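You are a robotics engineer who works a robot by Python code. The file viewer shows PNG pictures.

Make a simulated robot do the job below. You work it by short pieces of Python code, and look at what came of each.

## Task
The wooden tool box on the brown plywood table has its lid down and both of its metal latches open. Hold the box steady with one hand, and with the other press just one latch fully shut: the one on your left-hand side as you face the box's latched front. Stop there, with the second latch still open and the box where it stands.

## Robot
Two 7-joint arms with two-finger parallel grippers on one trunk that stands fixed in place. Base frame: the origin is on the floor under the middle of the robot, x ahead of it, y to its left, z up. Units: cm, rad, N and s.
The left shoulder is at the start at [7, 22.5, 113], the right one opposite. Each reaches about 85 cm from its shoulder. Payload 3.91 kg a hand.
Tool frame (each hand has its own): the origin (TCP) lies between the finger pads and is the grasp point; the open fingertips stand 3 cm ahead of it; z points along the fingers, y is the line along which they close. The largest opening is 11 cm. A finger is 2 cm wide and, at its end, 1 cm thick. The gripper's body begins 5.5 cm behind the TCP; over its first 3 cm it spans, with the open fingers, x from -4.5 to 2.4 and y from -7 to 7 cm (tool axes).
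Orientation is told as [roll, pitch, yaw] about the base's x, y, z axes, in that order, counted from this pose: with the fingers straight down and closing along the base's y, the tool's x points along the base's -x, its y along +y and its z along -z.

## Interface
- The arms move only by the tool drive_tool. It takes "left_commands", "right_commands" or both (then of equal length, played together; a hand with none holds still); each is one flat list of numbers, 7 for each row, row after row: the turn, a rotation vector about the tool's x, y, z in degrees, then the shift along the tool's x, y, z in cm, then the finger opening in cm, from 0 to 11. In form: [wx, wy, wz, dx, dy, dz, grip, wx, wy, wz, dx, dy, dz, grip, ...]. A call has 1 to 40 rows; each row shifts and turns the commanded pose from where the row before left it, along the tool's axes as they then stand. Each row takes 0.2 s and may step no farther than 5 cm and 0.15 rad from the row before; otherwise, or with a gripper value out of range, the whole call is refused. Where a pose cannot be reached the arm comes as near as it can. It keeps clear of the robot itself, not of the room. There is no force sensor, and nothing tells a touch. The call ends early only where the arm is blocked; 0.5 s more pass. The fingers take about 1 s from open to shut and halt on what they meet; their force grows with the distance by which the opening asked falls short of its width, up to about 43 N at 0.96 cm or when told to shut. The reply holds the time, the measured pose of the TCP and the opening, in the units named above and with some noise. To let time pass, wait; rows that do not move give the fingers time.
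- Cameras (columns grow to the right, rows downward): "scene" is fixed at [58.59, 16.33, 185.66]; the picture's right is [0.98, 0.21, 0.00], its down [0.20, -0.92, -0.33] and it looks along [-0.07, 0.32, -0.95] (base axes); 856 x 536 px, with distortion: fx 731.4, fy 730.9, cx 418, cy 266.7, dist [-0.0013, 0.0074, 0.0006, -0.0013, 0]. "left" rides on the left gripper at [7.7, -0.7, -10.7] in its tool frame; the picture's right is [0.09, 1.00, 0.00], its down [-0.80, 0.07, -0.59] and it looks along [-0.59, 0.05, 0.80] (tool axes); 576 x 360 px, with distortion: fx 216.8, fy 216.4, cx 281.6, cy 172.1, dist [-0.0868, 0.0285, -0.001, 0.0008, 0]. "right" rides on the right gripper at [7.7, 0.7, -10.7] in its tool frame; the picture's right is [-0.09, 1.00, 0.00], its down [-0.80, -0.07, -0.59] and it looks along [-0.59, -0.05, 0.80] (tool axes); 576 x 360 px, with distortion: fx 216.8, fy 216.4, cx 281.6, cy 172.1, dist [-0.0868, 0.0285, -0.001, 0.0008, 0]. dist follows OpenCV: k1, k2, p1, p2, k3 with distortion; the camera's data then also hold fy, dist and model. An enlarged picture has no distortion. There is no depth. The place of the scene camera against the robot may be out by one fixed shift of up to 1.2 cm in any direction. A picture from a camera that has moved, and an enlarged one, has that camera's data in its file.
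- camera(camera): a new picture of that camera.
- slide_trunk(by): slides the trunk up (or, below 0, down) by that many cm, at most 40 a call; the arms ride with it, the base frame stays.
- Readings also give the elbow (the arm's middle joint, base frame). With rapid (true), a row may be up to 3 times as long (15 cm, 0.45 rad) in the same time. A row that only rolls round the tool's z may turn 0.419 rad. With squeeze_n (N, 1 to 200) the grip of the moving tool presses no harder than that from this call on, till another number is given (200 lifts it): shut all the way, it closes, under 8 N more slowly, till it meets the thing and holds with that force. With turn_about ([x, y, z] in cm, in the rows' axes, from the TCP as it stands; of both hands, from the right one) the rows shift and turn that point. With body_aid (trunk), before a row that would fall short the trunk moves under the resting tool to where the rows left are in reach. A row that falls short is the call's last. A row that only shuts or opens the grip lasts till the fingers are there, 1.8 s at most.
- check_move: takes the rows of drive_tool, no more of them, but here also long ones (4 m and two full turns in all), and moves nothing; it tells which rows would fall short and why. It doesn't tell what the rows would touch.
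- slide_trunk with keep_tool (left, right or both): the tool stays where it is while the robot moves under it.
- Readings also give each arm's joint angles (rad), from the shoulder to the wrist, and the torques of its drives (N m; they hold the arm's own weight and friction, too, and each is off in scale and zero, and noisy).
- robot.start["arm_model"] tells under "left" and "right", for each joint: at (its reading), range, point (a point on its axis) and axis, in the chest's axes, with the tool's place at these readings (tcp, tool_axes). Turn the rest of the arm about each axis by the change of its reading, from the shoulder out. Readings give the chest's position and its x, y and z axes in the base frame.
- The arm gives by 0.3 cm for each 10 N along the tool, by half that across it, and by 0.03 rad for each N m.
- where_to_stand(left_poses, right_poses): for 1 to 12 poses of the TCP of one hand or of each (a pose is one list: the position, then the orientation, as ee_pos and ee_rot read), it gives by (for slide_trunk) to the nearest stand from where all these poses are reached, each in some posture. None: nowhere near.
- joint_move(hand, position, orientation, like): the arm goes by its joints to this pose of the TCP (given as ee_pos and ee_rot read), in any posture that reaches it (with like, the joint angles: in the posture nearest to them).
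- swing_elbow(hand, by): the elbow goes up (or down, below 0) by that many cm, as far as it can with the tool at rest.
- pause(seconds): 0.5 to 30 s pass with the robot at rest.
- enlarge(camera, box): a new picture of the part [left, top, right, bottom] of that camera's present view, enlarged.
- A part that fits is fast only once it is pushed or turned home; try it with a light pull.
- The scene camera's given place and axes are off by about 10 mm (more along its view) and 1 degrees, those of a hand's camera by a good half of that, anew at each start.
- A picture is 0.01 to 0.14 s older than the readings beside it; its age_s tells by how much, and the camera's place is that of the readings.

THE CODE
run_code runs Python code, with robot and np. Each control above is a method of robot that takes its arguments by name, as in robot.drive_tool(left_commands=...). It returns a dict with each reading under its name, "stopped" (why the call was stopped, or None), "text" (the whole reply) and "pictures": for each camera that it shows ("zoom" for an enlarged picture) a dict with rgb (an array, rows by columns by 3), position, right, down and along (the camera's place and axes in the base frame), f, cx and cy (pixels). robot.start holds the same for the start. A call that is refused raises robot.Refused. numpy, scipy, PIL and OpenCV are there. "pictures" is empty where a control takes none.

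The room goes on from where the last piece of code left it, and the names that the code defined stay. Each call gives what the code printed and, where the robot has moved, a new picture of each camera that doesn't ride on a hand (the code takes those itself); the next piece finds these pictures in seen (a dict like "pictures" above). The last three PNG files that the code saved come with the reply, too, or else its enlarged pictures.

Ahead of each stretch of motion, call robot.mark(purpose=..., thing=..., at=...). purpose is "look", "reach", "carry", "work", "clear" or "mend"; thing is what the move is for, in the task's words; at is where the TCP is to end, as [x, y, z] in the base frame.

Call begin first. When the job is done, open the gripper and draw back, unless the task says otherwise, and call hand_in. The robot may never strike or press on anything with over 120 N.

Request:
begin()

```text
The code runs in /workdir/runs/start0.
clock: 0.0
left_ee_pos: [42.6, 44.26, 111.91]
left_ee_rot: [-0.003, -0.001, 0.0]
left_width: 11.02
left_joint angles: [-0.148, 2.475, 0.152, 1.585, -1.464, 0.888, 1.784]
left_joint torques: [11.24, 8.75, 5.31, -4.52, -0.16, 0.0, 0.14]
left_elbow: [12.38, 41.12, 136.38]
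right_ee_pos: [37.16, 5.34, 111.34]
right_ee_rot: [-0.001, 0.0, 0.0]
right_width: 10.98
right_joint angles: [2.855, 0.007, -2.154, 1.772, -0.62, 1.141, -2.749]
right_joint torques: [10.03, 5.94, 3.55, -7.36, 0.16, 0.08, -0.1]
right_elbow: [16.57, -21.03, 141.73]
trunk travel left (down, up): [-62.5, 31.5]
chest position: [0.43, 0.13, 113.02]
chest axes: [[1.0, 0.0, -0.003], [0.0, 1.0, -0.0019], [0.003, 0.0019, 1.0]]
at 0 s; pictures: scene
```

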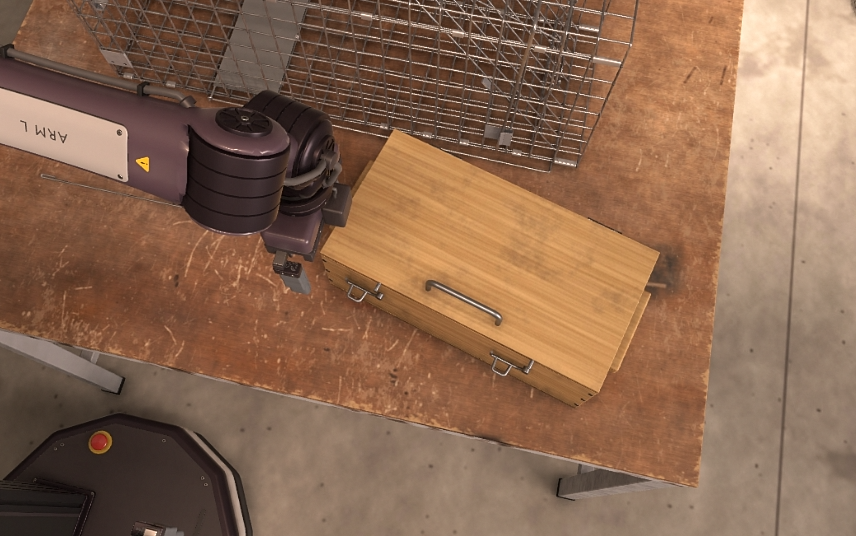

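```python
import numpy as np, json
from PIL import Image
print(robot.start.keys())
print({k:v for k,v in robot.start['pictures']['scene'].items() if k!='rgb'})
print(robot.start['arm_model'])
def save(p,name): Image.fromarray(np.array(p['rgb']).astype(np.uint8)).save(name)
P={}
r=robot.enlarge(camera='scene',box=[310,240,430,320]); P['zl']=r['pictures']['zoom']; save(P['zl'],'zl.png')
r=robot.enlarge(camera='scene',box=[460,320,580,400]); P['zr']=r['pictures']['zoom']; save(P['zr'],'zr.png')
r=robot.camera(camera='left'); P['l0']=r['pictures']['left']; save(P['l0'],'l0.png')
print(r['text'])
P['s0']=robot.start['pictures']['scene']
```

```text
dict_keys(['stopped', 'text', 'clock', 'left_ee_pos', 'left_ee_rot', 'left_width', 'left_joint angles', 'left_joint torques', 'left_elbow', 'right_ee_pos', 'right_ee_rot', 'right_width', 'right_joint angles', 'right_joint torques', 'right_elbow', 'trunk travel left (down, up)', 'chest position', 'chest axes', 'pictures', 'arm_model'])
{'position': array([ 58.59,  16.33, 185.66]), 'right': array([0.9769, 0.2136, 0.    ]), 'down': array([ 0.2018, -0.9233, -0.3268]), 'along': array([-0.0698,  0.3193, -0.9451]), 'f': 731.4, 'cx': 418.0, 'cy': 266.7, 'fy': 730.9, 'dist': array([-0.0013,  0.0074,  0.0006, -0.0013,  0.    ]), 'model': 'radial', 'age_s': 0.019}
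{'left': {'at': [-0.14835, 2.47505, 0.15184, 1.58546, -1.46346, 0.8882, 1.78303], 'range': [[-1.15192, 2.96706], [-0.40143, 2.56563], [-2.56563, 2.56563], [0.03491, 2.51327], [-1.46608, 1.46608], [-2.00713, 2.00713], [-3.00197, 3.00197]], 'point': [[6.66, 15.28, 0.07], [6.66, 22.28, 0.08], [7.68, 27.83, 7.09], [12.05, 40.55, 23.35], [40.52, 38.13, 23.13], [41.77, 43.83, 18.42], [41.8, 43.85, 12.92]], 'axis': [[0.0, -1.0, -0.0019], [0.9895, 0.0003, -0.1448], [-0.1138, -0.6168, -0.7789], [0.0612, 0.7781, -0.6251], [-0.1283, -0.615, -0.778], [-0.9776, 0.2104, -0.0051], [-0.0057, -0.0023, 1.0]], 'slides': [False, False, False, False, False, False, False], 'tcp': [41.88, 43.88, -0.58], 'tool_axes': [[-1.0, -0.0002, -0.0057], [-0.0002, 1.0, 0.0023], [0.0057, 0.0023, -1.0]]}, 'right': {'at': [2.85606, 0.00785, -2.15391, 1.77238, -0.61889, 1.14214, -2.74924], 'range': [[-1.15192, 2.96706], [-0.40143, 2.56563], [-2.56563, 2.56563], [0.03491, 2.51327], [-1.46608, 1.46608], [-2.00713, 2.00713], [-3.00197, 3.00197]], 'point': [[6.66, -15.72, 0.01], [6.66, -22.72, 0.0], [9.17, -22.81, 8.64], [16.08, -21.34, 28.51], [30.06, 2.35, 20.79], [36.38, 4.96, 17.71], [36.41, 4.97, 12.21]], 'axis': [[0.0, -1.0, -0.0019], [0.9604, 0.0005, -0.2787], [0.2787, -0.0096, 0.9603], [-0.8005, 0.5501, 0.2378], [0.3792, 0.1577, 0.9118], [-0.3827, 0.9239, -0.0006], [0.0052, 0.0015, -1.0]], 'slides': [False, False, False, False, False, False, False], 'tcp': [36.48, 4.99, -1.29], 'tool_axes': [[-1.0, -0.0004, -0.0052], [-0.0004, 1.0, 0.0015], [0.0052, 0.0015, -1.0]]}}
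taken
at 0 s; pictures: zl.png, zr.png, l0.png
```

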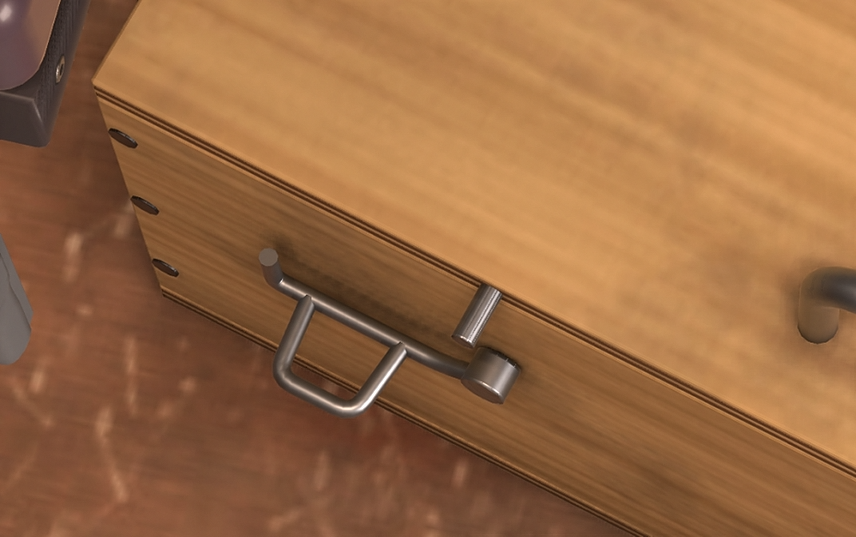

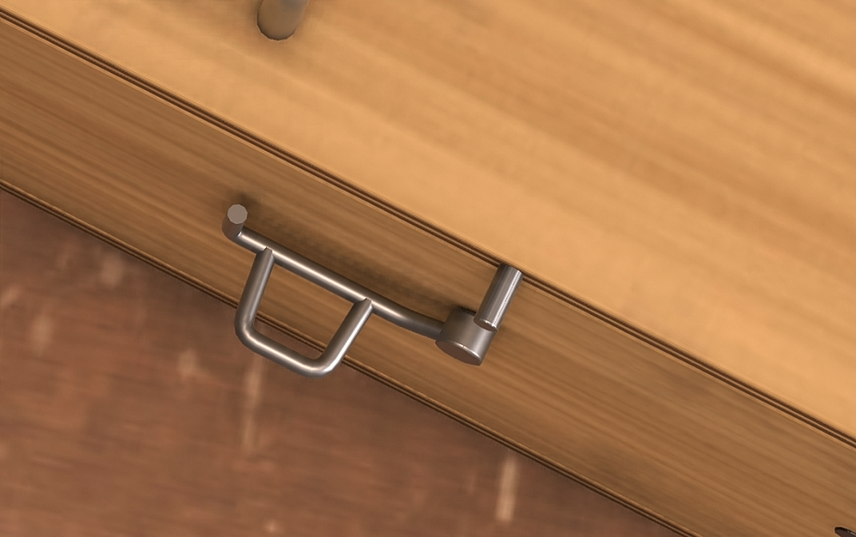

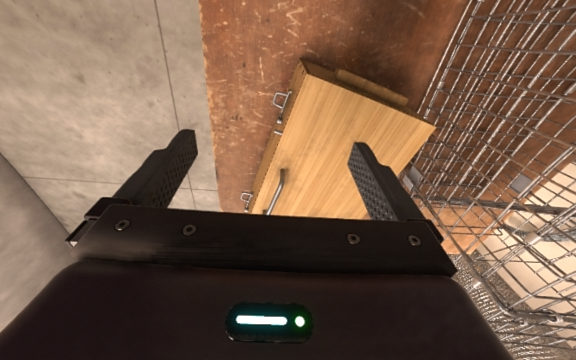

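```python
r=robot.camera(camera='right'); P['r0']=r['pictures']['right']; save(P['r0'],'r0.png')
r=robot.enlarge(camera='left',box=[240,70,336,150]); P['zl0']=r['pictures']['zoom']; save(P['zl0'],'zl0.png')
print({k:v for k,v in P['zl0'].items() if k!='rgb'}, P['zl0']['rgb'].shape)
print({k:v for k,v in P['l0'].items() if k!='rgb'})
print({k:v for k,v in P['r0'].items() if k!='rgb'})
print({k:v for k,v in P['zl'].items() if k!='rgb'})
```

```text
{'position': array([ 34.89,  43.54, 122.67]), 'right': array([-0.0886,  0.9961, -0.0037]), 'down': array([0.8024, 0.0736, 0.5922]), 'along': array([ 0.5902,  0.0496, -0.8058]), 'f': 943.4, 'cx': 259.5, 'cy': 454.8, 'age_s': 0.031} (358, 576, 3)
{'position': array([ 34.89,  43.54, 122.67]), 'right': array([-0.0886,  0.9961, -0.0037]), 'down': array([0.8024, 0.0736, 0.5922]), 'along': array([ 0.5902,  0.0496, -0.8058]), 'f': 216.8, 'cx': 281.6, 'cy': 172.1, 'fy': 216.4, 'dist': array([-0.0868,  0.0285, -0.001 ,  0.0008,  0.    ]), 'model': 'radial', 'age_s': 0.031}
{'position': array([ 29.71,   6.1 , 122.14]), 'right': array([ 0.0872,  0.9962, -0.0014]), 'down': array([ 0.801 , -0.0692,  0.5947]), 'along': array([ 0.5923, -0.053 , -0.804 ]), 'f': 216.8, 'cx': 281.6, 'cy': 172.1, 'fy': 216.4, 'dist': array([-0.0868,  0.0285, -0.001 ,  0.0008,  0.    ]), 'model': 'radial', 'age_s': 0.018}
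{'position': array([ 58.59,  16.33, 185.66]), 'right': array([0.9769, 0.2136, 0.    ]), 'down': array([ 0.2018, -0.9233, -0.3268]), 'along': array([-0.0698,  0.3193, -0.9451]), 'f': 4905.3, 'cx': 749.5, 'cy': 178.9, 'age_s': 0.019}
at 0 s; pictures: r0.png, zl0.png
```

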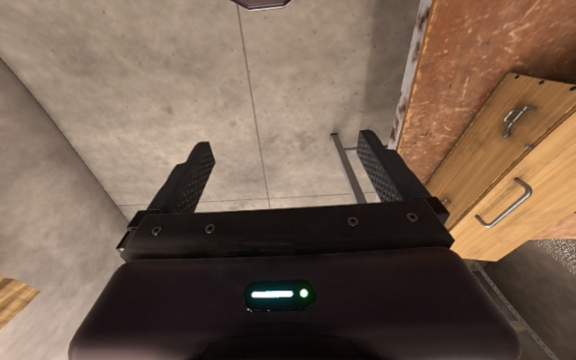

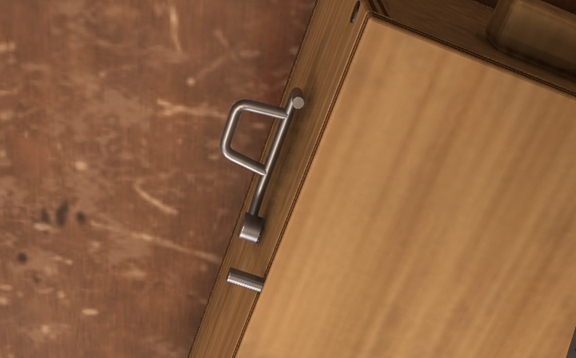

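```python
r=robot.enlarge(camera='right',box=[470,95,566,155]); P['zr0']=r['pictures']['zoom']; save(P['zr0'],'zr0.png')
print({k:v for k,v in P['zr0'].items() if k!='rgb'}, P['zr0']['rgb'].shape)
r=robot.enlarge(camera='right',box=[384,60,576,270]); P['zr1']=r['pictures']['zoom']; save(P['zr1'],'zr1.png')
print({k:v for k,v in P['zr1'].items() if k!='rgb'}, P['zr1']['rgb'].shape)
r=robot.enlarge(camera='left',box=[220,40,460,220]); P['zl1']=r['pictures']['zoom']; save(P['zl1'],'zl1.png')
print({k:v for k,v in P['zl1'].items() if k!='rgb'}, P['zl1']['rgb'].shape)
```

```text
{'position': array([ 29.71,   6.1 , 122.14]), 'right': array([ 0.0872,  0.9962, -0.0014]), 'down': array([ 0.801 , -0.0692,  0.5947]), 'along': array([ 0.5923, -0.053 , -0.804 ]), 'f': 1208.4, 'cx': -1106.0, 'cy': 457.4, 'age_s': 0.018} (358, 576, 3)
{'position': array([ 29.71,   6.1 , 122.14]), 'right': array([ 0.0872,  0.9962, -0.0014]), 'down': array([ 0.801 , -0.0692,  0.5947]), 'along': array([ 0.5923, -0.053 , -0.804 ]), 'f': 346.5, 'cx': 51.2, 'cy': 190.7, 'age_s': 0.018} (358, 576, 3)
{'position': array([ 34.89,  43.54, 122.67]), 'right': array([-0.0886,  0.9961, -0.0037]), 'down': array([0.8024, 0.0736, 0.5922]), 'along': array([ 0.5902,  0.0496, -0.8058]), 'f': 406.2, 'cx': 170.1, 'cy': 263.3, 'age_s': 0.031} (358, 576, 3)
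at 0 s; pictures: zr0.png, zr1.png, zl1.png
```

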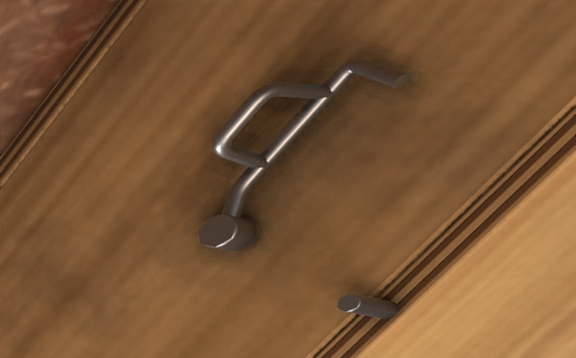

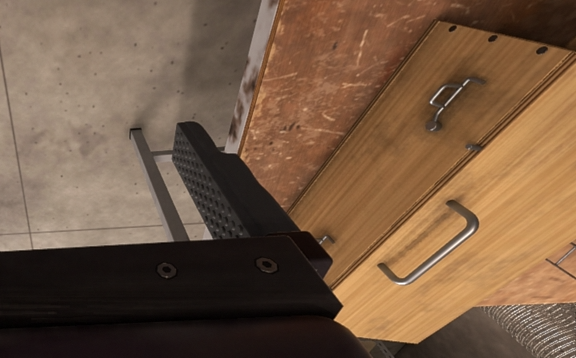

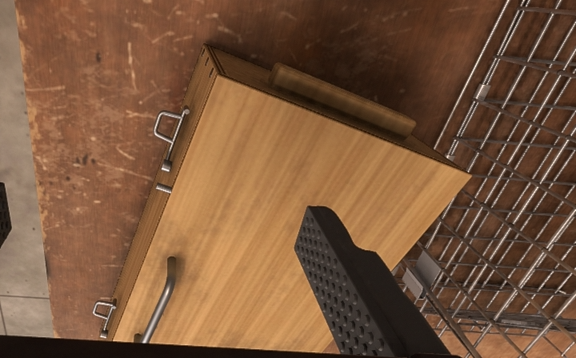

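```python
import cv2
def ray(p,uv):
    u,v=uv
    if 'dist' in p and p.get('dist') is not None:
        K=np.array([[p['f'],0,p['cx']],[0,p.get('fy',p['f']),p['cy']],[0,0,1]])
        x,y=cv2.undistortPoints(np.array([[[u,v]]],float),K,np.array(p['dist']))[0,0]
    else:
        x=(u-p['cx'])/p['f']; y=(v-p['cy'])/p['f']
    d=np.array(p['along'])+x*np.array(p['right'])+y*np.array(p['down'])
    return np.array(p['position'],float),d/np.linalg.norm(d)
def tri(obs):
    A=np.zeros((3,3));b=np.zeros(3);R=[]
    for k,uv in obs:
        o,d=ray(P[k],uv);M=np.eye(3)-np.outer(d,d);A+=M;b+=M@o;R.append((o,M))
    x=np.linalg.solve(A,b)
    return x,[round(float(np.linalg.norm(M@(x-o))),2) for o,M in R]
def onz(k,uv,z):
    o,d=ray(P[k],uv);return o+d*(z-o[2])/d[2]
def proj(p,X):
    X=np.array(X,float)-p['position']
    c=np.array([X@p['right'],X@p['down'],X@p['along']])
    if p.get('dist') is not None:
        K=np.array([[p['f'],0,p['cx']],[0,p.get('fy',p['f']),p['cy']],[0,0,1]])
        return cv2.projectPoints(c[None],np.zeros(3),np.zeros(3),K,np.array(p['dist']))[0][0,0]
    return np.array([p['cx']+p['f']*c[0]/c[2],p['cy']+p['f']*c[1]/c[2]])
np.set_printoptions(precision=2,suppress=True)
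O={'tip':[('zl',(268,257)),('zl0',(298,102)),('zr0',(403,80))],
'cap':[('zl',(486,393)),('zl0',(249,238)),('zr0',(217,231))],
'pinend':[('zl',(463,341)),('zl0',(230,274)),('zr0',(349,303))],
'pinbase':[('zl',(491,290)),('zl0',(262,286)),('zr0',(390,309))],
'c1':[('zl',(282,375)),('zl0',(238,106)),('zr0',(265,92))],
'c2':[('zl',(352,410)),('zl0',(226,150)),('zr0',(220,150))],
'b1':[('zl',(306,298)),('zl0',(287,115)),('zr0',(330,92))],
'b2':[('zl',(402,347)),('zl0',(266,173)),('zr0',(266,162))],
'botFL':[('zl',(163,295)),('zl1',(205,44)),('zr1',(439,20))],
'topFL':[('zl',(93,80)),('zl0',(371,14))],
'topBL':[('s0',(393,129)),('zl1',(471,175))],
'topFR':[('s0',(598,391)),('r0',(449,262))],
'hL':[('s0',(428,289)),('zl1',(172,260)),('zr1',(451,204))],
'hR':[('s0',(497,323)),('zr1',(382,266))],
}
for k,o in O.items():
    x,e=tri(o); print(k,x,e, '| hands only', tri(o[1:]) if len(o)==3 else '')
```

```text
tip [43.35 44.81 91.03] [0.97, 0.74, 0.76] | hands only (array([44.2 , 45.52, 89.89]), [0.17, 0.17])
cap [48.23 43.42 90.18] [1.04, 1.07, 0.6] | hands only (array([49.39, 44.33, 88.81]), [0.12, 0.12])
pinend [47.97 42.97 94.48] [0.89, 0.78, 0.68] | hands only (array([48.96, 43.67, 93.44]), [0.1, 0.1])
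pinbase [48.24 44.06 94.57] [0.85, 0.77, 0.66] | hands only (array([49.23, 44.78, 93.52]), [0.07, 0.07])
c1 [44.02 42.85 89.68] [0.97, 0.78, 0.7] | hands only (array([44.87, 43.51, 88.55]), [0.14, 0.14])
c2 [45.58 42.48 89.73] [0.98, 0.81, 0.73] | hands only (array([46.51, 43.19, 88.56]), [0.18, 0.18])
b1 [44.12 44.52 89.81] [0.98, 0.79, 0.73] | hands only (array([45.01, 45.27, 88.61]), [0.13, 0.13])
b2 [46.2  43.99 89.74] [0.91, 0.81, 0.64] | hands only (array([47.11, 44.73, 88.58]), [0.08, 0.08])
botFL [39.85 46.19 82.46] [1.03, 0.84, 0.68] | hands only (array([40.57, 47.04, 81.11]), [0.17, 0.17])
topFL [39.48 46.16 96.87] [0.61, 0.61] | hands only 
topBL [44.49 64.98 96.88] [0.18, 0.18] | hands only 
topFR [75.55 36.7  98.03] [1.85, 1.85] | hands only 
hL [54.47 44.62 94.98] [0.75, 0.79, 0.62] | hands only (array([55.66, 45.43, 93.95]), [0.08, 0.08])
hR [63.49 41.47 95.2 ] [0.19, 0.19] | hands only
at 0 s; pictures: none, as the robot has not moved
```

```python
r=robot.enlarge(camera='scene',box=[405,265,525,340]); P['zh']=r['pictures']['zoom']; save(P['zh'],'zh.png')
r=robot.enlarge(camera='right',box=[460,165,556,235]); P['zrh']=r['pictures']['zoom']; save(P['zrh'],'zrh.png')
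r=robot.enlarge(camera='left',box=[225,158,321,218]); P['zlh']=r['pictures']['zoom']; save(P['zlh'],'zlh.png')
for uv in [(0,328),(697,487),(743,0),(578,167),(550,170),(330,125)]:
    print(uv,onz('s0',uv,82))
```

```text
(0, 328) [-6.41 29.17 82.  ]
(697, 487) [94.76 28.51 82.  ]
(743, 0) [ 95.18 110.73  82.  ]
(578, 167) [72.01 72.99 82.  ]
(550, 170) [67.78 71.52 82.  ]
(330, 125) [31.97 71.9  82.  ]
at 0 s; pictures: zh.png, zrh.png, zlh.png
```

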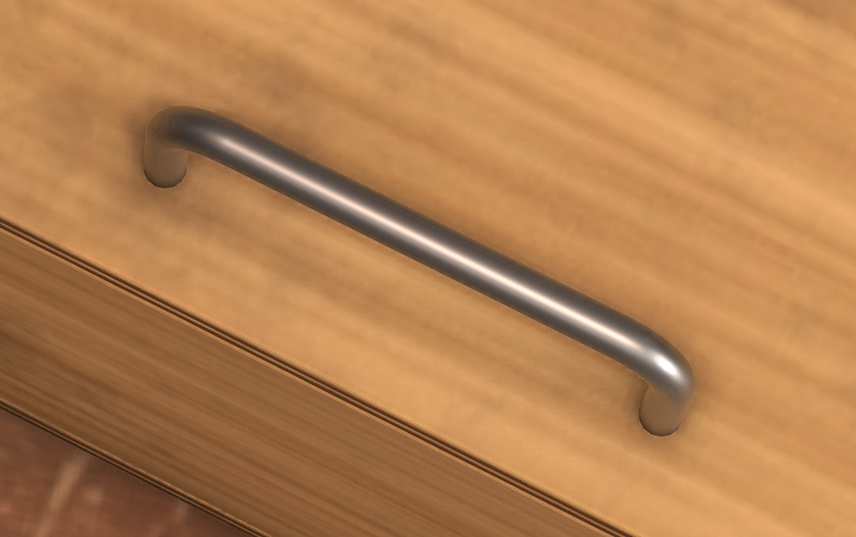

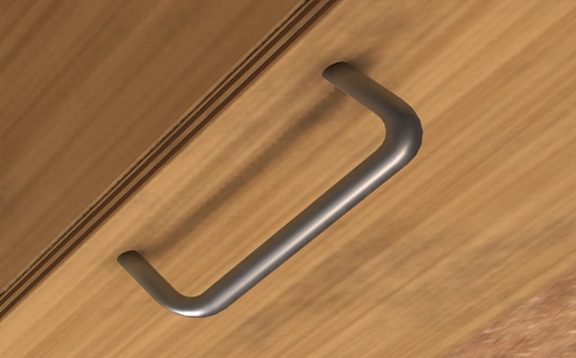

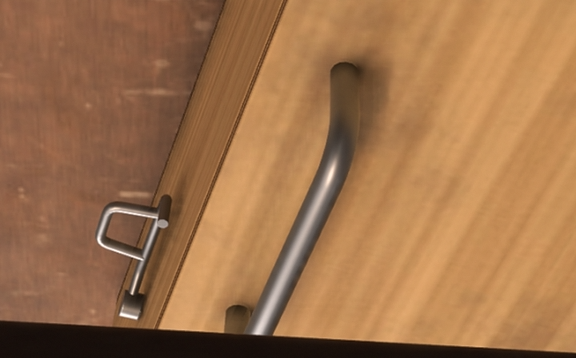

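```python
from scipy.optimize import least_squares
from scipy.spatial.transform import Rotation as Rot
O['hL']=[('zh',(165,171)),('zlh',(345,73)),('zrh',(337,71))]
O['hR']=[('zh',(659,419)),('zlh',(238,313)),('zrh',(128,258))]
O['Rtip']=[('zr',(237,214)),('zlh',(162,224))]
O['Rcap']=[('zr',(461,354)),('zlh',(128,316))]
O['Rc1']=[('zr',(246,334)),('zlh',(110,208))]
O['Rc2']=[('zr',(320,368)),('zlh',(102,242))]
O['Rpinbase']=[('zr',(510,270))]
O['topFR']=[('s0',(598,391))]
O['topBR']=[('s0',(660,252)),('zr1',(416,343))]
O['botFR']=[('s0',(578,406))]
camof={'s0':'S','zl':'S','zr':'S','zh':'S','l0':'L','zl0':'L','zl1':'L','zlh':'L','r0':'R','zr0':'R','zr1':'R','zrh':'R'}
def corr(p,c):
    # c: 3 shift in camera axes, 3 rotvec in camera axes
    A=np.array([p['right'],p['down'],p['along']]).T
    B=A@Rot.from_rotvec(c[3:]).as_matrix()
    q=dict(p); q['position']=np.array(p['position'])+A@c[:3]; q['right'],q['down'],q['along']=B.T
    return q
names=list(O)
def solve(O,camof,X0=None,verbose=True):
    names=list(O)
    def unpack(x):
        C={'S':x[0:6],'L':x[6:12],'R':x[12:18]}
        yaw=x[18]; pts={n:x[19+3*i:22+3*i] for i,n in enumerate(names)}
        return C,yaw,pts
    def res(x):
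        C,yaw,pts=unpack(x); r=[]
        u=np.array([np.cos(yaw),np.sin(yaw),0]); n=np.array([-np.sin(yaw),np.cos(yaw),0])
        for nm in names:
            for k,uv in O[nm]:
                p=corr(P[k],C[camof[k]])
                sig=1.0 if k in('s0','l0','r0') else (1.5 if P[k]['f']<500 else 2.5)
                r+=list((proj(p,pts[nm])-uv)/sig)
        r+=list(C['S'][:3]/[0.8,0.8,1.2])+list(C['S'][3:]/0.012)
        for c in 'LR': r+=list(C[c][:3]/0.35)+list(C[c][3:]/0.007)
        s=0.04
        for a in ['hR','topFL','topBL','topFR','topBR']: r.append((pts[a][2]-pts['hL'][2])/s)
        for a,b in [('tip','Rtip'),('cap','Rcap'),('c1','Rc1'),('c2','Rc2'),('pinbase','Rpinbase'),('botFL','botFR'),('hL','hR'),('topFL','topFR'),('topBL','topBR')]:
            r.append((pts[a]-pts[b])@n/s); r.append((pts[a]-pts[b])[2]/(s*(3 if a in('tip','c1','c2') else 1)))
        for a,b in [('topFL','topBL'),('topFR','topBR'),('topFL','botFL'),('topFR','botFR'),('pinend','pinbase')]:
            r.append((pts[a]-pts[b])@u/(2*s))
        r.append((pts['pinend']-pts['pinbase'])[2]/s)
        r.append((pts['topFL']-pts['botFL'])@n/(2*s))
        return np.array(r)
    x0=[0]*18+[-0.28]
    for nm in names:
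        x0+=list(tri(O[nm])[0] if len(O[nm])>1 else onz(O[nm][0][0],O[nm][0][1],94))
    s=least_squares(res,np.array(x0,float),loss='soft_l1')
    C,yaw,pts=unpack(s.x)
    if verbose:
        print('cost',s.cost,'yaw',np.degrees(yaw))
        for c in C: print(c,C[c][:3],np.degrees(C[c][3:]))
        u=np.array([np.cos(yaw),np.sin(yaw),0]); n=np.array([-np.sin(yaw),np.cos(yaw),0])
        for nm in names:
            d=pts[nm]-pts['cap']
            print(nm,pts[nm],'box',np.array([d@u,(pts[nm]-pts['topFL'])@n,d[2]]),[ (k,np.round(proj(corr(P[k],C[camof[k]]),pts[nm])-uv,1).tolist()) for k,uv in O[nm]])
    return C,yaw,pts
C,yaw,pts=solve(O,camof)
```

```text
cost 25.99087243593957 yaw -14.685538600409021
S [ 1.14 -0.09  2.41] [ 0.25  0.19 -0.6 ]
L [-0.02  0.1   0.16] [0.3  0.01 0.24]
R [-0.09 -0.15 -0.44] [-0.13  0.3  -0.02]
tip [43.88 45.54 90.44] box [-5.04 -0.57  0.8 ] [('zl', [-0.0, 1.5]), ('zl0', [0.3, 0.8]), ('zr0', [0.5, -0.8])]
cap [48.69 44.05 89.65] box [ 0.  -0.8  0. ] [('zl', [0.2, -1.1]), ('zl0', [-6.3, -10.8]), ('zr0', [-0.0, 2.5])]
pinend [48.53 43.66 94.07] box [-0.06 -1.21  4.42] [('zl', [-0.1, 0.7]), ('zl0', [-0.6, 0.5]), ('zr0', [1.7, 0.0])]
pinbase [48.81 44.78 94.08] box [-0.08 -0.06  4.43] [('zl', [-0.1, 0.3]), ('zl0', [0.5, -1.0]), ('zr0', [-1.4, 0.1])]
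c1 [44.55 43.6  89.07] box [-3.89 -2.29 -0.58] [('zl', [-0.3, 2.0]), ('zl0', [1.0, 0.4]), ('zr0', [0.4, -0.3])]
c2 [46.13 43.22 89.12] box [-2.27 -2.25 -0.53] [('zl', [1.1, 0.6]), ('zl0', [-0.8, 1.2]), ('zr0', [1.1, -3.1])]
b1 [44.64 45.27 89.2 ] box [-4.23 -0.64 -0.45] [('zl', [0.7, 0.6]), ('zl0', [-0.1, -0.5]), ('zr0', [0.6, -0.3])]
b2 [46.74 44.73 89.17] box [-2.06 -0.63 -0.48] [('zl', [-0.6, -0.9]), ('zl0', [0.1, -0.7]), ('zr0', [-0.9, 1.5])]
botFL [40.32 47.05 81.57] box [-8.86 -0.01 -8.08] [('zl', [-0.2, -6.8]), ('zl1', [-0.3, 0.3]), ('zr1', [-1.2, 0.2])]
topFL [40.31 47.07 94.47] box [-8.87  0.    4.82] [('zl', [-1.5, 0.5]), ('zl0', [1.2, 2.9])]
topBL [45.47 66.77 94.47] box [-8.88 20.37  4.82] [('s0', [0.9, 0.6]), ('zl1', [1.0, -0.2])]
topFR [78.18 37.15 94.47] box [30.27  0.    4.82] [('s0', [0.5, 0.7])]
hL [55.07 45.34 94.47] box [5.84 2.07 4.82] [('zh', [-0.4, -0.7]), ('zlh', [-1.0, -0.0]), ('zrh', [-2.4, -0.8])]
hR [64.55 42.84 94.47] box [15.65  2.05  4.82] [('zh', [0.2, -1.6]), ('zlh', [-0.1, 0.1]), ('zrh', [-0.6, 0.4])]
Rtip [64.75 40.07 90.43] box [16.54 -0.58  0.78] [('zr', [-0.2, 0.3]), ('zlh', [1.5, 0.7])]
Rcap [69.57 38.57 89.65] box [21.58 -0.81  0.  ] [('zr', [1.7, -1.9]), ('zlh', [-3.9, -10.5])]
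Rc1 [65.45 38.11 89.05] box [17.72 -2.29 -0.6 ] [('zr', [-0.3, 0.2]), ('zlh', [1.7, 1.0])]
Rc2 [66.98 37.76 89.13] box [19.28 -2.25 -0.52] [('zr', [-0.1, 0.2]), ('zlh', [0.2, 0.0])]
Rpinbase [69.68 39.3  94.08] box [21.51 -0.07  4.43] [('zr', [0.4, -0.8])]
topBR [83.36 56.85 94.47] box [30.29 20.37  4.82] [('s0', [-0.6, 1.0]), ('zr1', [1.4, 0.9])]
botFR [78.2  37.14 81.57] box [30.29  0.   -8.08] [('s0', [-1.7, 1.6])]
at 0 s; pictures: none, as the robot has not moved
```

```python
U=np.array([np.cos(yaw),np.sin(yaw),0]); N=np.array([-np.sin(yaw),np.cos(yaw),0]); Z=np.array([0,0,1.])
def onplane(p,uv,X,nrm):
    o,d=ray(p,uv); return o+d*((X-o)@nrm)/(d@nrm)
print('bar',onplane(corr(P['zrh'],C['R']),(300,236),pts['hL'],N),onplane(corr(P['zh'],C['S']),(430,246),pts['hL'],N))
R0=np.diag([-1.,1,-1])
def Rof(rpy): return Rot.from_euler('xyz',rpy).as_matrix()@R0
def rpyof(R): return Rot.from_matrix(R@R0.T).as_euler('xyz')
def rows(p0,Ra,path):
    out=[];p=np.array(p0,float);R=Ra
    for q,Rq,g in path:
        w=np.degrees(Rot.from_matrix(R.T@Rq).as_rotvec()); d=R.T@(q-p)
        out+= [*map(float,w),*map(float,d),float(g)]; p=np.array(q,float);R=Rq
    return out
def slerp(Ra,Rb,s): return Ra@Rot.from_rotvec(Rot.from_matrix(Ra.T@Rb).as_rotvec()*s).as_matrix()
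def ease(t): t=np.clip(t,0,1); return t*t*(3-2*t)
def bez(ps,s):
    ps=[np.array(p,float) for p in ps]
    while len(ps)>1: ps=[a+(b-a)*s for a,b in zip(ps[:-1],ps[1:])]
    return ps[0]
def maxstep(rw):
    a=np.array(rw).reshape(-1,7); return len(a),np.radians(np.linalg.norm(a[:,:3],axis=1).max()),np.linalg.norm(a[:,3:6],axis=1).max()
S=robot.start
cmd={'left':(np.array(S['left_ee_pos']),Rof(S['left_ee_rot'])),'right':(np.array(S['right_ee_pos']),Rof(S['right_ee_rot']))}
H=(pts['hL']+pts['hR'])/2
RL=Rof([0,0,yaw]); pL=H+Z*4.4
p0,Ra=cmd['left']
n=14
pathL=[(bez([p0,p0+np.array([9,0,-1]),pL+Z*8,pL],ease(i/n)),slerp(Ra,RL,ease(i/n/0.75)),11-6*ease(i/n/0.75)) for i in range(1,n+1)]
rwL=rows(p0,Ra,pathL); print(maxstep(rwL),pL)
print(robot.check_move(left_commands=rwL)['text'])
def Rright(t):
    z=np.cos(t)*N-np.sin(t)*Z; x=np.sin(t)*N+np.cos(t)*Z
    return np.array([x,np.cross(z,x),z]).T
F=pts['cap']-N*((pts['cap']-pts['topFL'])@N)
print('F',F)
for tdeg in (20,30):
    RR=Rright(np.radians(tdeg))
    tip=lambda u,n,z: F+u*U+n*N+z*Z-3*RR[:,2]
    p0,Ra=cmd['right']; pR=tip(-3.1,-6,-2.2); n=24
    pathR=[(bez([p0,p0+np.array([1,8,-6]),pR-N*9+Z*3,pR],ease(i/n)),slerp(Ra,RR,ease(i/n)),0) for i in range(1,n+1)]
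    pathR+=[(tip(*a),RR,0) for a in [(-3.1,-1.2,-2.2),(-4,-1.2,0),(-3.5,-1.2,2),(-1.8,-1.2,3.2)]]
    rw=rows(p0,Ra,pathR); print(maxstep(rw),pR,rpyof(RR))
    print(robot.check_move(right_commands=rw)['text'])
```

```text
bar [59.83 44.09 97.67] [59.97 44.05 97.59]
(14, np.float64(0.036424666206539766), np.float64(2.518506209277015)) [59.81 44.09 98.87]
left hand would fall short: row 7 (row 7: joint 2, 5 at its end (1 is at the shoulder); short by 2.5 cm and 0.035 rad; another posture of the arm reaches the last pose; with body_aid the robot looks for a place from which the rows are in reach)
F [48.89 44.82 89.65]
(28, np.float64(0.13056463206411098), np.float64(4.800000000000001)) [43.66 37.08 88.47] [-0.    1.22 -1.83]
right hand would fall short: row 25 (row 25: the arm would meet the robot's body; short by 0.9 cm and 0.0 rad; another posture of the arm reaches the last pose; with body_aid the robot looks for a place from which the rows are in reach)
(28, np.float64(0.12639501079964635), np.float64(4.8000000000000025)) [43.72 37.29 88.95] [ 0.    1.05 -1.83]
right hand would fall short: row 25 (row 25: the arm would meet the robot's body; short by 2.4 cm and 0.0 rad; no clear posture reaches the last pose from here; it does with the tool turned by [0.262, -0.07, 0.0] rad about the base axes; with body_aid the robot looks for a place from which the rows are in reach)
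at 0 s; pictures: scene
```

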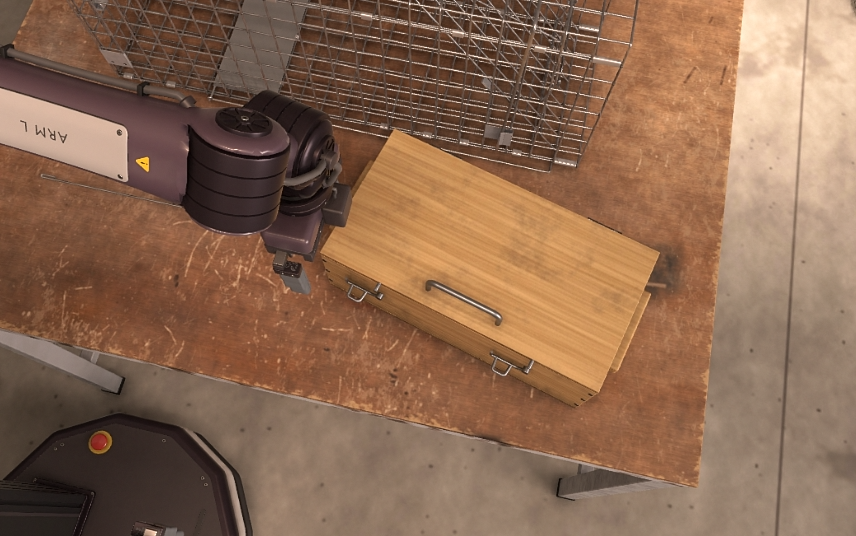

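```python
AM=S['arm_model']
def fk(h,q,chest=None):
    m=AM[h]; Rm=np.eye(3); t=np.zeros(3); J=[];Ax=[]
    for i in range(7):
        a=np.array(m['axis'][i]); a=a/np.linalg.norm(a); p=np.array(m['point'][i])
        J.append(Rm@p+t); Ax.append(Rm@a)
        Ri=Rot.from_rotvec(a*(q[i]-m['at'][i])).as_matrix()
        t=Rm@(p-Ri@p)+t; Rm=Rm@Ri
    cp=np.array(S['chest position']) if chest is None else np.array(chest); CA=np.array(S['chest axes']).T
    tcp=cp+CA@(Rm@np.array(m['tcp'])+t); Rt=CA@Rm@np.array(m['tool_axes']).T
    return tcp,Rt,np.array([cp+CA@j for j in J]),np.array([CA@a for a in Ax])
for h in ('left','right'):
    t,R,J,_=fk(h,S[h+'_joint angles']); print(h,t,rpyof(R)); print(J)
def ik(h,p,R,q0,dz=0,w=0.02):
    rg=np.array(AM[h]['range']); ch=np.array(S['chest position'])+Z*dz
    def f(q):
        t,Rt,_,_=fk(h,q,ch)
        return np.r_[t-p,20*Rot.from_matrix(R.T@Rt).as_rotvec(),w*(q-q0)]
    s=least_squares(f,np.clip(q0,rg[:,0]+.011,rg[:,1]-.011),bounds=(rg[:,0]+.01,rg[:,1]-.01))
    return s.x,np.linalg.norm(s.fun[:6]),fk(h,s.x,ch)[2]
rng=np.random.default_rng(0)
def sols(h,p,R,dz=0,k=25):
    rg=np.array(AM[h]['range']);out=[]
    for i in range(k):
        q0=np.array(S[h+'_joint angles']) if i==0 else rng.uniform(rg[:,0],rg[:,1])
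        q,e,J=ik(h,p,R,q0,dz)
        if e<0.1 or i==0: out.append((q,e,J))
    return out
for q,e,J in sols('left',pL,RL): print('L',q,round(e,2),'elbow',J[3],'wr',J[4])
RR=Rright(np.radians(25)); 
for q,e,J in sols('right',F-3.1*U-1.2*N-2.2*Z-3*RR[:,2],RR): print('R',q,round(e,2),'elbow',J[3],'wr',J[4])
print(robot.where_to_stand(left_poses=[[*map(float,pL),0,0,float(yaw)]],right_poses=[[*map(float,F+a*U-1.2*N+b*Z-3*RR[:,2]),*map(float,rpyof(RR))] for a,b in [(-3.1,-2.2),(-1.8,3.2)]])['text'])
```

```text
left [ 42.31  44.02 112.26] [ 0. -0.  0.]
[[  7.09  15.41 113.04]
 [  7.09  22.41 113.04]
 [  8.13  27.97 120.03]
 [ 12.54  40.73 136.26]
 [ 41.01  38.31 135.98]
 [ 42.25  44.   131.26]
 [ 42.26  44.01 125.76]]
right [ 36.94   5.12 111.57] [-0. -0. -0.]
[[  7.09 -15.59 113.04]
 [  7.09 -22.59 113.04]
 [  9.64 -22.66 121.67]
 [ 16.63 -21.13 141.51]
 [ 30.57   2.54 133.68]
 [ 36.89   5.14 130.57]
 [ 36.9    5.13 125.07]]
L [-1.06  2.56  0.7   0.81 -1.46  0.68  1.39] 0.43 elbow [ 30.24  37.93 124.33] wr [ 58.77  39.31 123.59]
L [ 2.16  0.18  2.43  0.98  1.05  0.99 -2.99] 0.0 elbow [ 32.35  28.96 128.  ] wr [ 54.02  46.57 121.96]
L [ 2.07  0.54 -2.51  0.75 -1.46  0.77  1.37] 0.0 elbow [ 31.07  36.69 124.25] wr [ 59.54  38.89 123.28]
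L [ 2.    0.17  2.16  0.75  1.46  0.77 -2.66] 0.0 elbow [ 34.18  29.11 124.26] wr [ 55.96  47.58 123.28]
L [ 2.09  0.53 -2.56  0.78 -1.42  0.8   1.4 ] 0.0 elbow [ 30.91  36.61 124.68] wr [ 59.36  38.72 123.1 ]
L [ 2.16  0.18  2.43  0.98  1.05  0.99 -2.99] 0.0 elbow [ 32.35  28.96 128.  ] wr [ 54.02  46.57 121.96]
R [ 1.16 -0.39 -1.55  0.95 -0.32 -0.17 -1.95] 0.21 elbow [ 31.83  -9.3  102.33] wr [39.85 17.96 99.37]
by: None
at 0 s; pictures: scene
```

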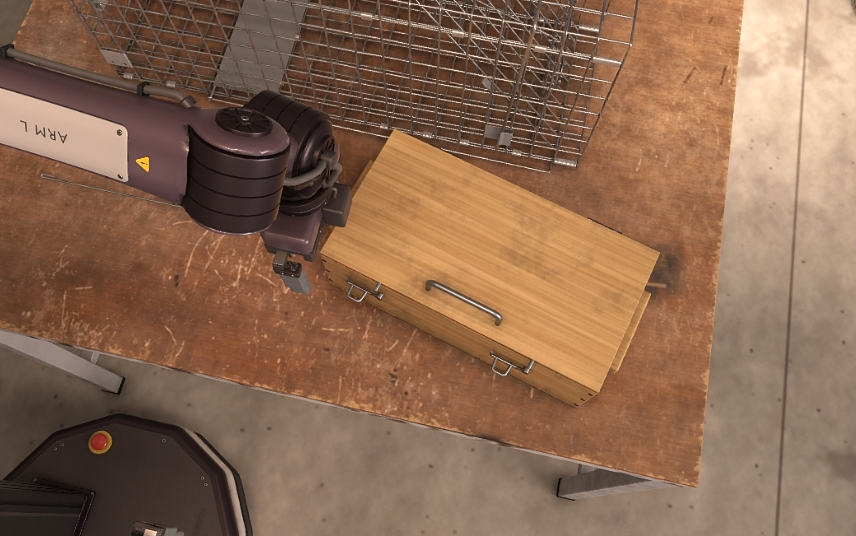

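```python
def Rright2(t,dy=0):
    return Rot.from_euler('z',dy).as_matrix()@Rright(t)
key=[(-3.1,-1.3,-2.2),(-4.2,-1.3,0.5),(-3.3,-1.3,2.6),(-1.5,-1.3,3.3)]
def pose(R,a): return [*map(float,F+a[0]*U+a[1]*N+a[2]*Z-3*R[:,2]),*map(float,rpyof(R))]
for t in (5,10,15,20,25):
    for dy in (-10,0,10):
        R=Rright2(np.radians(t),np.radians(dy))
        print(t,dy,robot.where_to_stand(right_poses=[pose(R,a) for a in key])['text'].replace('\n',' | '))
def Rleft(t): return Rot.from_rotvec(-N*t).as_matrix()@RL
for t in (0,15,30):
    R=Rleft(np.radians(t)); print('left',t,R[:,2],robot.where_to_stand(left_poses=[[*map(float,pL),*map(float,rpyof(R))]])['text'])
```

```text
5 -10 by: -20.0
5 0 by: -20.0
5 10 by: -20.0
10 -10 by: -20.0
10 0 by: -20.0
10 10 by: -20.0
15 -10 by: -20.0
15 0 by: -20.0
15 10 by: -10.0
20 -10 by: None
20 0 by: -10.0
20 10 by: -10.0
25 -10 by: None
25 0 by: None
25 10 by: None
left 0 [ 0.  0. -1.] by: 0.0
left 15 [ 0.25 -0.07 -0.97] by: 0.0
left 30 [ 0.48 -0.13 -0.87] by: 0.0
at 0 s; pictures: scene
```

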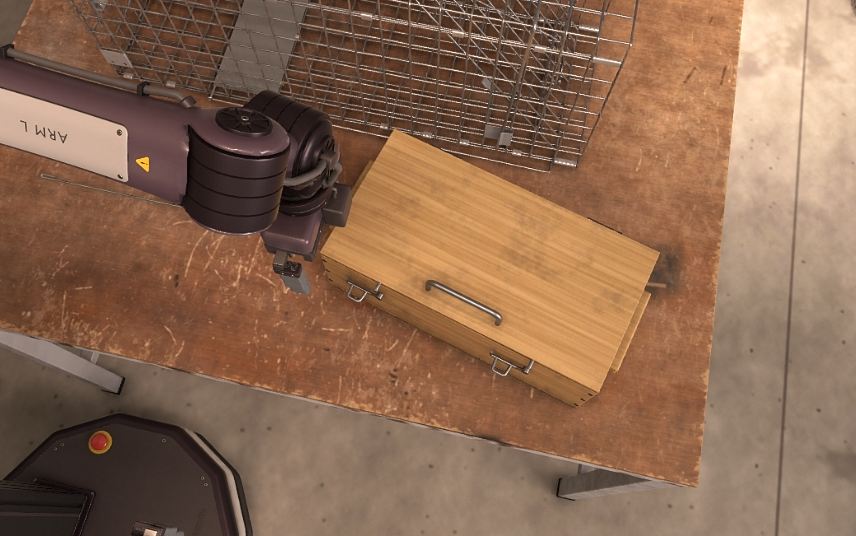

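```python
import time
def mkL(dz,t,n=10,pLt=None):
    R=Rleft(np.radians(t)); p0,Ra=cmd['left']; p=(pL if pLt is None else pLt)-Z*dz
    return rows(p0,Ra,[(p0+(p-p0)*ease(i/n),slerp(Ra,R,ease(i/n)),5) for i in range(1,n+1)])
for dz in (-12,-15,-18):
    for t in (0,10,20,30):
        print(dz,t,robot.check_move(left_commands=mkL(dz,t))['text'][:170])
```

```text
-12 0 left hand would fall short: row 5, 6, 7, 8, 9 (row 5: joint 2, 5 at its end (1 is at the shoulder); short by 1.7 cm and 0.017 rad; the last pose is in reach with the trun
-12 10 left hand would fall short: row 9 (row 9: joint 2, 5 at its end (1 is at the shoulder); short by 0.9 cm and 0.017 rad; another posture of the arm reaches the last pose; w
-12 20 every row is in reach
-12 30 every row is in reach
-15 0 left hand would fall short: row 4, 5, 6, 7, 8, 9 (row 4: joint 2, 5 at its end (1 is at the shoulder); short by 1.0 cm and 0.017 rad; the last pose is in reach with the t
-15 10 left hand would fall short: row 7, 8, 10 (row 7: joint 2, 5 at its end (1 is at the shoulder); short by 2.0 cm and 0.035 rad; another posture of the arm reaches the last 
-15 20 every row is in reach
-15 30 every row is in reach
-18 0 left hand would fall short: row 4, 5, 6, 7, 8, 9 (row 4: joint 2, 5 at its end (1 is at the shoulder); short by 2.2 cm and 0.035 rad; the last pose is in reach with the t
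-18 10 left hand would fall short: row 6, 7, 8, 9 (row 6: joint 2, 5 at its end (1 is at the shoulder); short by 2.8 cm and 0.035 rad; the last pose is in reach with the trunk m
-18 20 every row is in reach
-18 30 every row is in reach
at 0 s; pictures: scene
```

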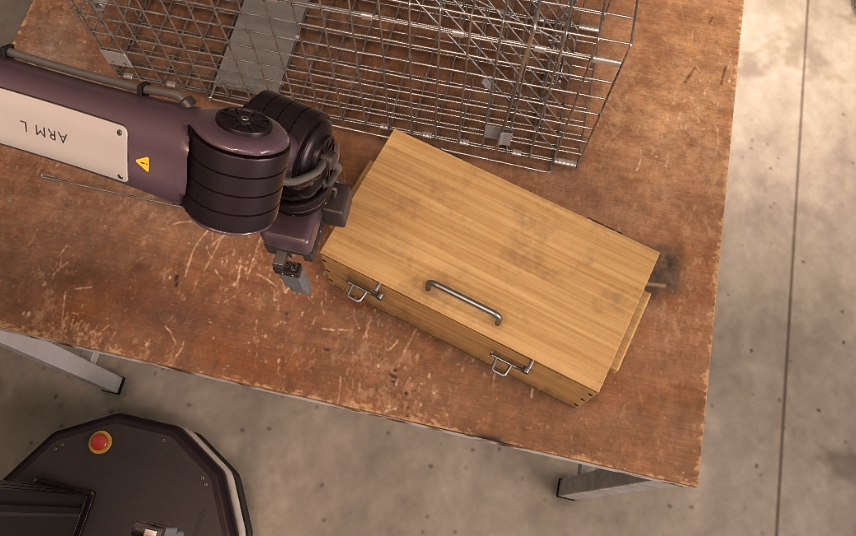

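```python
def both(dz,t,dy,nn=-1.2,tl=25):
    R=Rright2(np.radians(t),np.radians(dy))
    tip=lambda u,n,z: F+u*U+n*N+z*Z-3*R[:,2]-Z*dz
    p0,Ra=cmd['right']; pR=tip(-3.1,-6,-2.2); n=22
    path=[(bez([p0,p0+np.array([1,8,0]),pR-N*9+Z*1,pR],ease(i/n)),slerp(Ra,R,ease(i/n)),0) for i in range(1,n+1)]
    path+=[(tip(*a),R,0) for a in [(-3.1,-3,-2.2),(-3.1,nn,-2.2),(-4.2,nn,0.5),(-3.3,nn,2.6),(-1.3,nn,3.3),(-3.1,nn,-2.2),(-3.1,nn+.7,-2.2),(-3.1,nn+1.4,-2.2),(-3.1,nn+2.1,-2.2),(-3.1,nn+2.8,-2.2)]]
    rw=rows(p0,Ra,path); l=mkL(dz,tl); l+= [0,0,0,0,0,0,5]*((len(rw)-len(l))//7)
    return robot.check_move(left_commands=l,right_commands=rw)['text']
for dz in (-12,-16,-20):
    for t in (10,15,20):
        for dy in (0,10):
            print(dz,t,dy,both(dz,t,dy)[:200].replace('\n',' | '))
```

```text
-12 10 0 right hand would fall short: row 31, 32 (row 31: the arm would meet the robot's body; short by 0.4 cm and 0.0 rad; no clear posture reaches the last pose from here; with body_aid the robot looks for a
-12 10 10 right hand would fall short: row 31, 32 (row 31: the arm would meet the robot's body; short by 0.6 cm and 0.0 rad; no clear posture reaches the last pose from here; with body_aid the robot looks for a
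-12 15 0 right hand would fall short: row 31, 32 (row 31: the arm would meet the robot's body; short by 0.8 cm and 0.0 rad; no clear posture reaches the last pose from here; with body_aid the robot looks for a
-12 15 10 right hand would fall short: row 31, 32 (row 31: the arm would meet the robot's body; short by 1.0 cm and 0.0 rad; no clear posture reaches the last pose from here; with body_aid the robot looks for a
-12 20 0 right hand would fall short: row 30, 31, 32 (row 30: the arm would meet the robot's body; short by 0.7 cm and 0.0 rad; no clear posture reaches the last pose from here; with body_aid the robot looks f
-12 20 10 right hand would fall short: row 30, 31, 32 (row 30: the arm would meet the robot's body; short by 0.9 cm and 0.0 rad; no clear posture reaches the last pose from here; with body_aid the robot looks f
-16 10 0 right hand would fall short: row 32 (row 32: the arm would meet the robot's body; short by 0.7 cm and 0.0 rad; no clear posture reaches the last pose from here; with body_aid the robot looks for a pla
-16 10 10 right hand would fall short: row 32 (row 32: the arm would meet the robot's body; short by 1.0 cm and 0.0 rad; no clear posture reaches the last pose from here; with body_aid the robot looks for a pla
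-16 15 0 right hand would fall short: row 31, 32 (row 31: the arm would meet the robot's body; short by 0.6 cm and 0.0 rad; no clear posture reaches the last pose from here; with body_aid the robot looks for a
-16 15 10 right hand would fall short: row 31, 32 (row 31: the arm would meet the robot's body; short by 0.7 cm and 0.0 rad; no clear posture reaches the last pose from here; with body_aid the robot looks for a
-16 20 0 right hand would fall short: row 30, 31, 32 (row 30: the arm would meet the robot's body; short by 0.7 cm and 0.0 rad; no clear posture reaches the last pose from here; with body_aid the robot looks f
-16 20 10 right hand would fall short: row 30, 31, 32 (row 30: the arm would meet the robot's body; short by 0.7 cm and 0.0 rad; no clear posture reaches the last pose from here; with body_aid the robot looks f
-20 10 0 right hand would fall short: row 32 (row 32: the arm would meet the robot's body; short by 0.6 cm and 0.0 rad; no clear posture reaches the last pose from here; with body_aid the robot looks for a pla
-20 10 10 right hand would fall short: row 32 (row 32: the arm would meet the robot's body; short by 0.8 cm and 0.0 rad; no clear posture reaches the last pose from here; with body_aid the robot looks for a pla
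-20 15 0 right hand would fall short: row 31, 32 (row 31: the arm would meet the robot's body; short by 0.6 cm and 0.0 rad; no clear posture reaches the last pose from here; with body_aid the robot looks for a
-20 15 10 right hand would fall short: row 31, 32 (row 31: the arm would meet the robot's body; short by 0.7 cm and 0.0 rad; no clear posture reaches the last pose from here; with body_aid the robot looks for a
-20 20 0 right hand would fall short: row 30, 31, 32 (row 30: the arm would meet the robot's body; short by 0.9 cm and 0.0 rad; no clear posture reaches the last pose from here; with body_aid the robot looks f
-20 20 10 right hand would fall short: row 30, 31, 32 (row 30: the arm would meet the robot's body; short by 0.8 cm and 0.0 rad; no clear posture reaches the last pose from here; with body_aid the robot looks f
at 0 s; pictures: scene
```

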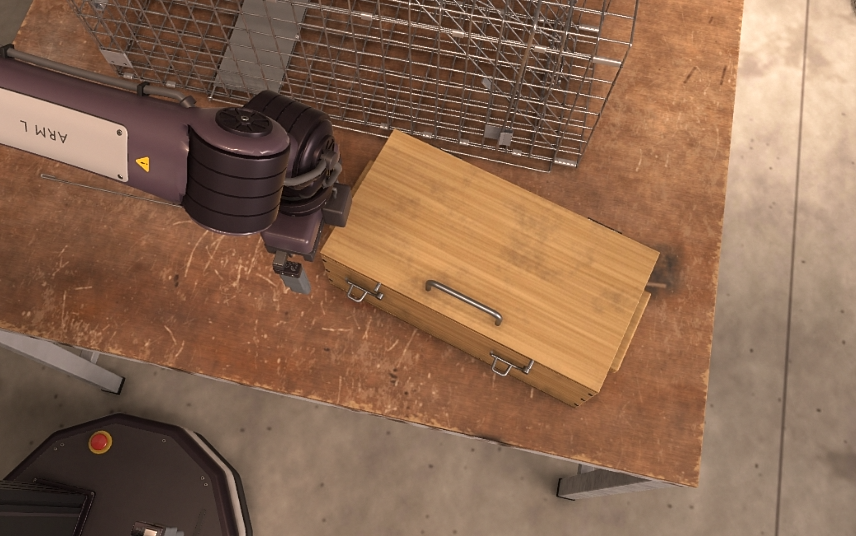

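```python
def go(h,path,**kw):
    p0,Ra=cmd[h]; rw=rows(p0,Ra,path)
    r=robot.drive_tool(**{h+'_commands':rw},**kw)
    cmd[h]=(np.array(path[-1][0]),path[-1][1]); rep(r); return r
def rep(r):
    global last; last=r
    print('t',r['clock'],'stopped',r['stopped'],'chest',r['chest position'])
    for h in('left','right'):
        print(' ',h,r[h+'_ee_pos'],r[h+'_ee_rot'],'w',r[h+'_width'],'err',np.array(r[h+'_ee_pos'])-cmd[h][0],np.degrees(Rot.from_matrix(Rof(r[h+'_ee_rot'])@cmd[h][1].T).as_rotvec()),'elbow',r[h+'_elbow'])
        print('    q',r[h+'_joint angles'],'tau',r[h+'_joint torques'])
RL2=Rleft(np.radians(25)); pL2=H-0.4*U; pL2[2]=98.7
q,e,J=ik('left',pL2,RL2,np.array(S['left_joint angles']),-16); print(q,e,J)
p0,Ra=cmd['left']; n=9; p=pL2+16*Z
path=[(p0+(p-p0)*ease(i/n),slerp(Ra,RL2,ease(i/n)),11-6*ease(i/n)) for i in range(1,n+1)]
ck=robot.check_move(left_commands=rows(p0,Ra,path))['text']; print(ck)
assert ck.startswith('every')
robot.mark(purpose='reach',thing='tool box (handle on its lid)',at=[float(v) for v in pL2])
r=go('left',path)
assert r['stopped'] is None and np.linalg.norm(np.array(r['left_ee_pos'])-p)<0.6
r=robot.slide_trunk(by=-16)
for h in cmd: cmd[h]=(cmd[h][0]-16*Z,cmd[h][1])
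rep(r)
P['l1']=robot.camera(camera='left')['pictures']['left']; save(P['l1'],'l1.png')
P['zl2']=robot.enlarge(camera='left',box=[190,80,380,200])['pictures']['zoom']; save(P['zl2'],'zl2.png')
P['r1']=robot.camera(camera='right')['pictures']['right']; save(P['r1'],'r1.png')
```

```text
[-0.45  2.44  0.36  1.22 -1.01  0.82  1.76] 1.624893546155475e-05 [[  7.09  15.41  97.04]
 [  7.09  22.41  97.04]
 [ 10.06  28.22 103.24]
 [ 18.87  41.26 117.3 ]
 [ 47.3   41.81 120.14]
 [ 51.66  46.22 115.92]
 [ 53.9   45.64 110.93]]
every row is in reach
t 3.6 stopped None chest [0.47, 0.13, 113.07]
  left [59.17, 44.02, 114.9] [0.0, -0.433, -0.26] w 5.02 err [-0.26 -0.17  0.2 ] [ 0.05  0.18 -0.21] elbow [17.92, 41.32, 133.7]
    q [-0.417, 2.442, 0.346, 1.248, -1.004, 0.819, 1.772] tau [15.32, 8.71, 6.09, -4.56, 0.46, -0.09, 0.17]
  right [37.14, 5.33, 111.35] [-0.003, 0.002, 0.0] w 10.98 err [-0.02 -0.01  0.01] [-0.11  0.11  0.  ] elbow [16.57, -21.03, 141.73]
    q [2.857, 0.007, -2.154, 1.773, -0.62, 1.143, -2.749] tau [10.31, 5.84, 3.62, -7.33, 0.19, 0.06, -0.11]
t 6.1 stopped None chest [0.45, 0.2, 97.11]
  left [59.23, 44.15, 98.97] [0.0, -0.433, -0.26] w 5.02 err [-0.2  -0.04  0.27] [ 0.05  0.18 -0.21] elbow [18.06, 41.36, 117.88]
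    q [-0.419, 2.442, 0.349, 1.246, -1.007, 0.817, 1.77] tau [14.52, 8.11, 6.02, -4.66, 0.63, -0.14, 0.16]
  right [37.27, 5.53, 95.42] [-0.003, 0.002, 0.0] w 10.98 err [0.11 0.19 0.08] [-0.11  0.11  0.  ] elbow [16.44, -20.89, 125.68]
    q [2.854, 0.005, -2.152, 1.77, -0.621, 1.141, -2.751] tau [9.66, 5.52, 3.56, -7.34, 0.25, -0.05, -0.11]
at 6 s; pictures: scene, l1.png, zl2.png, r1.png
```

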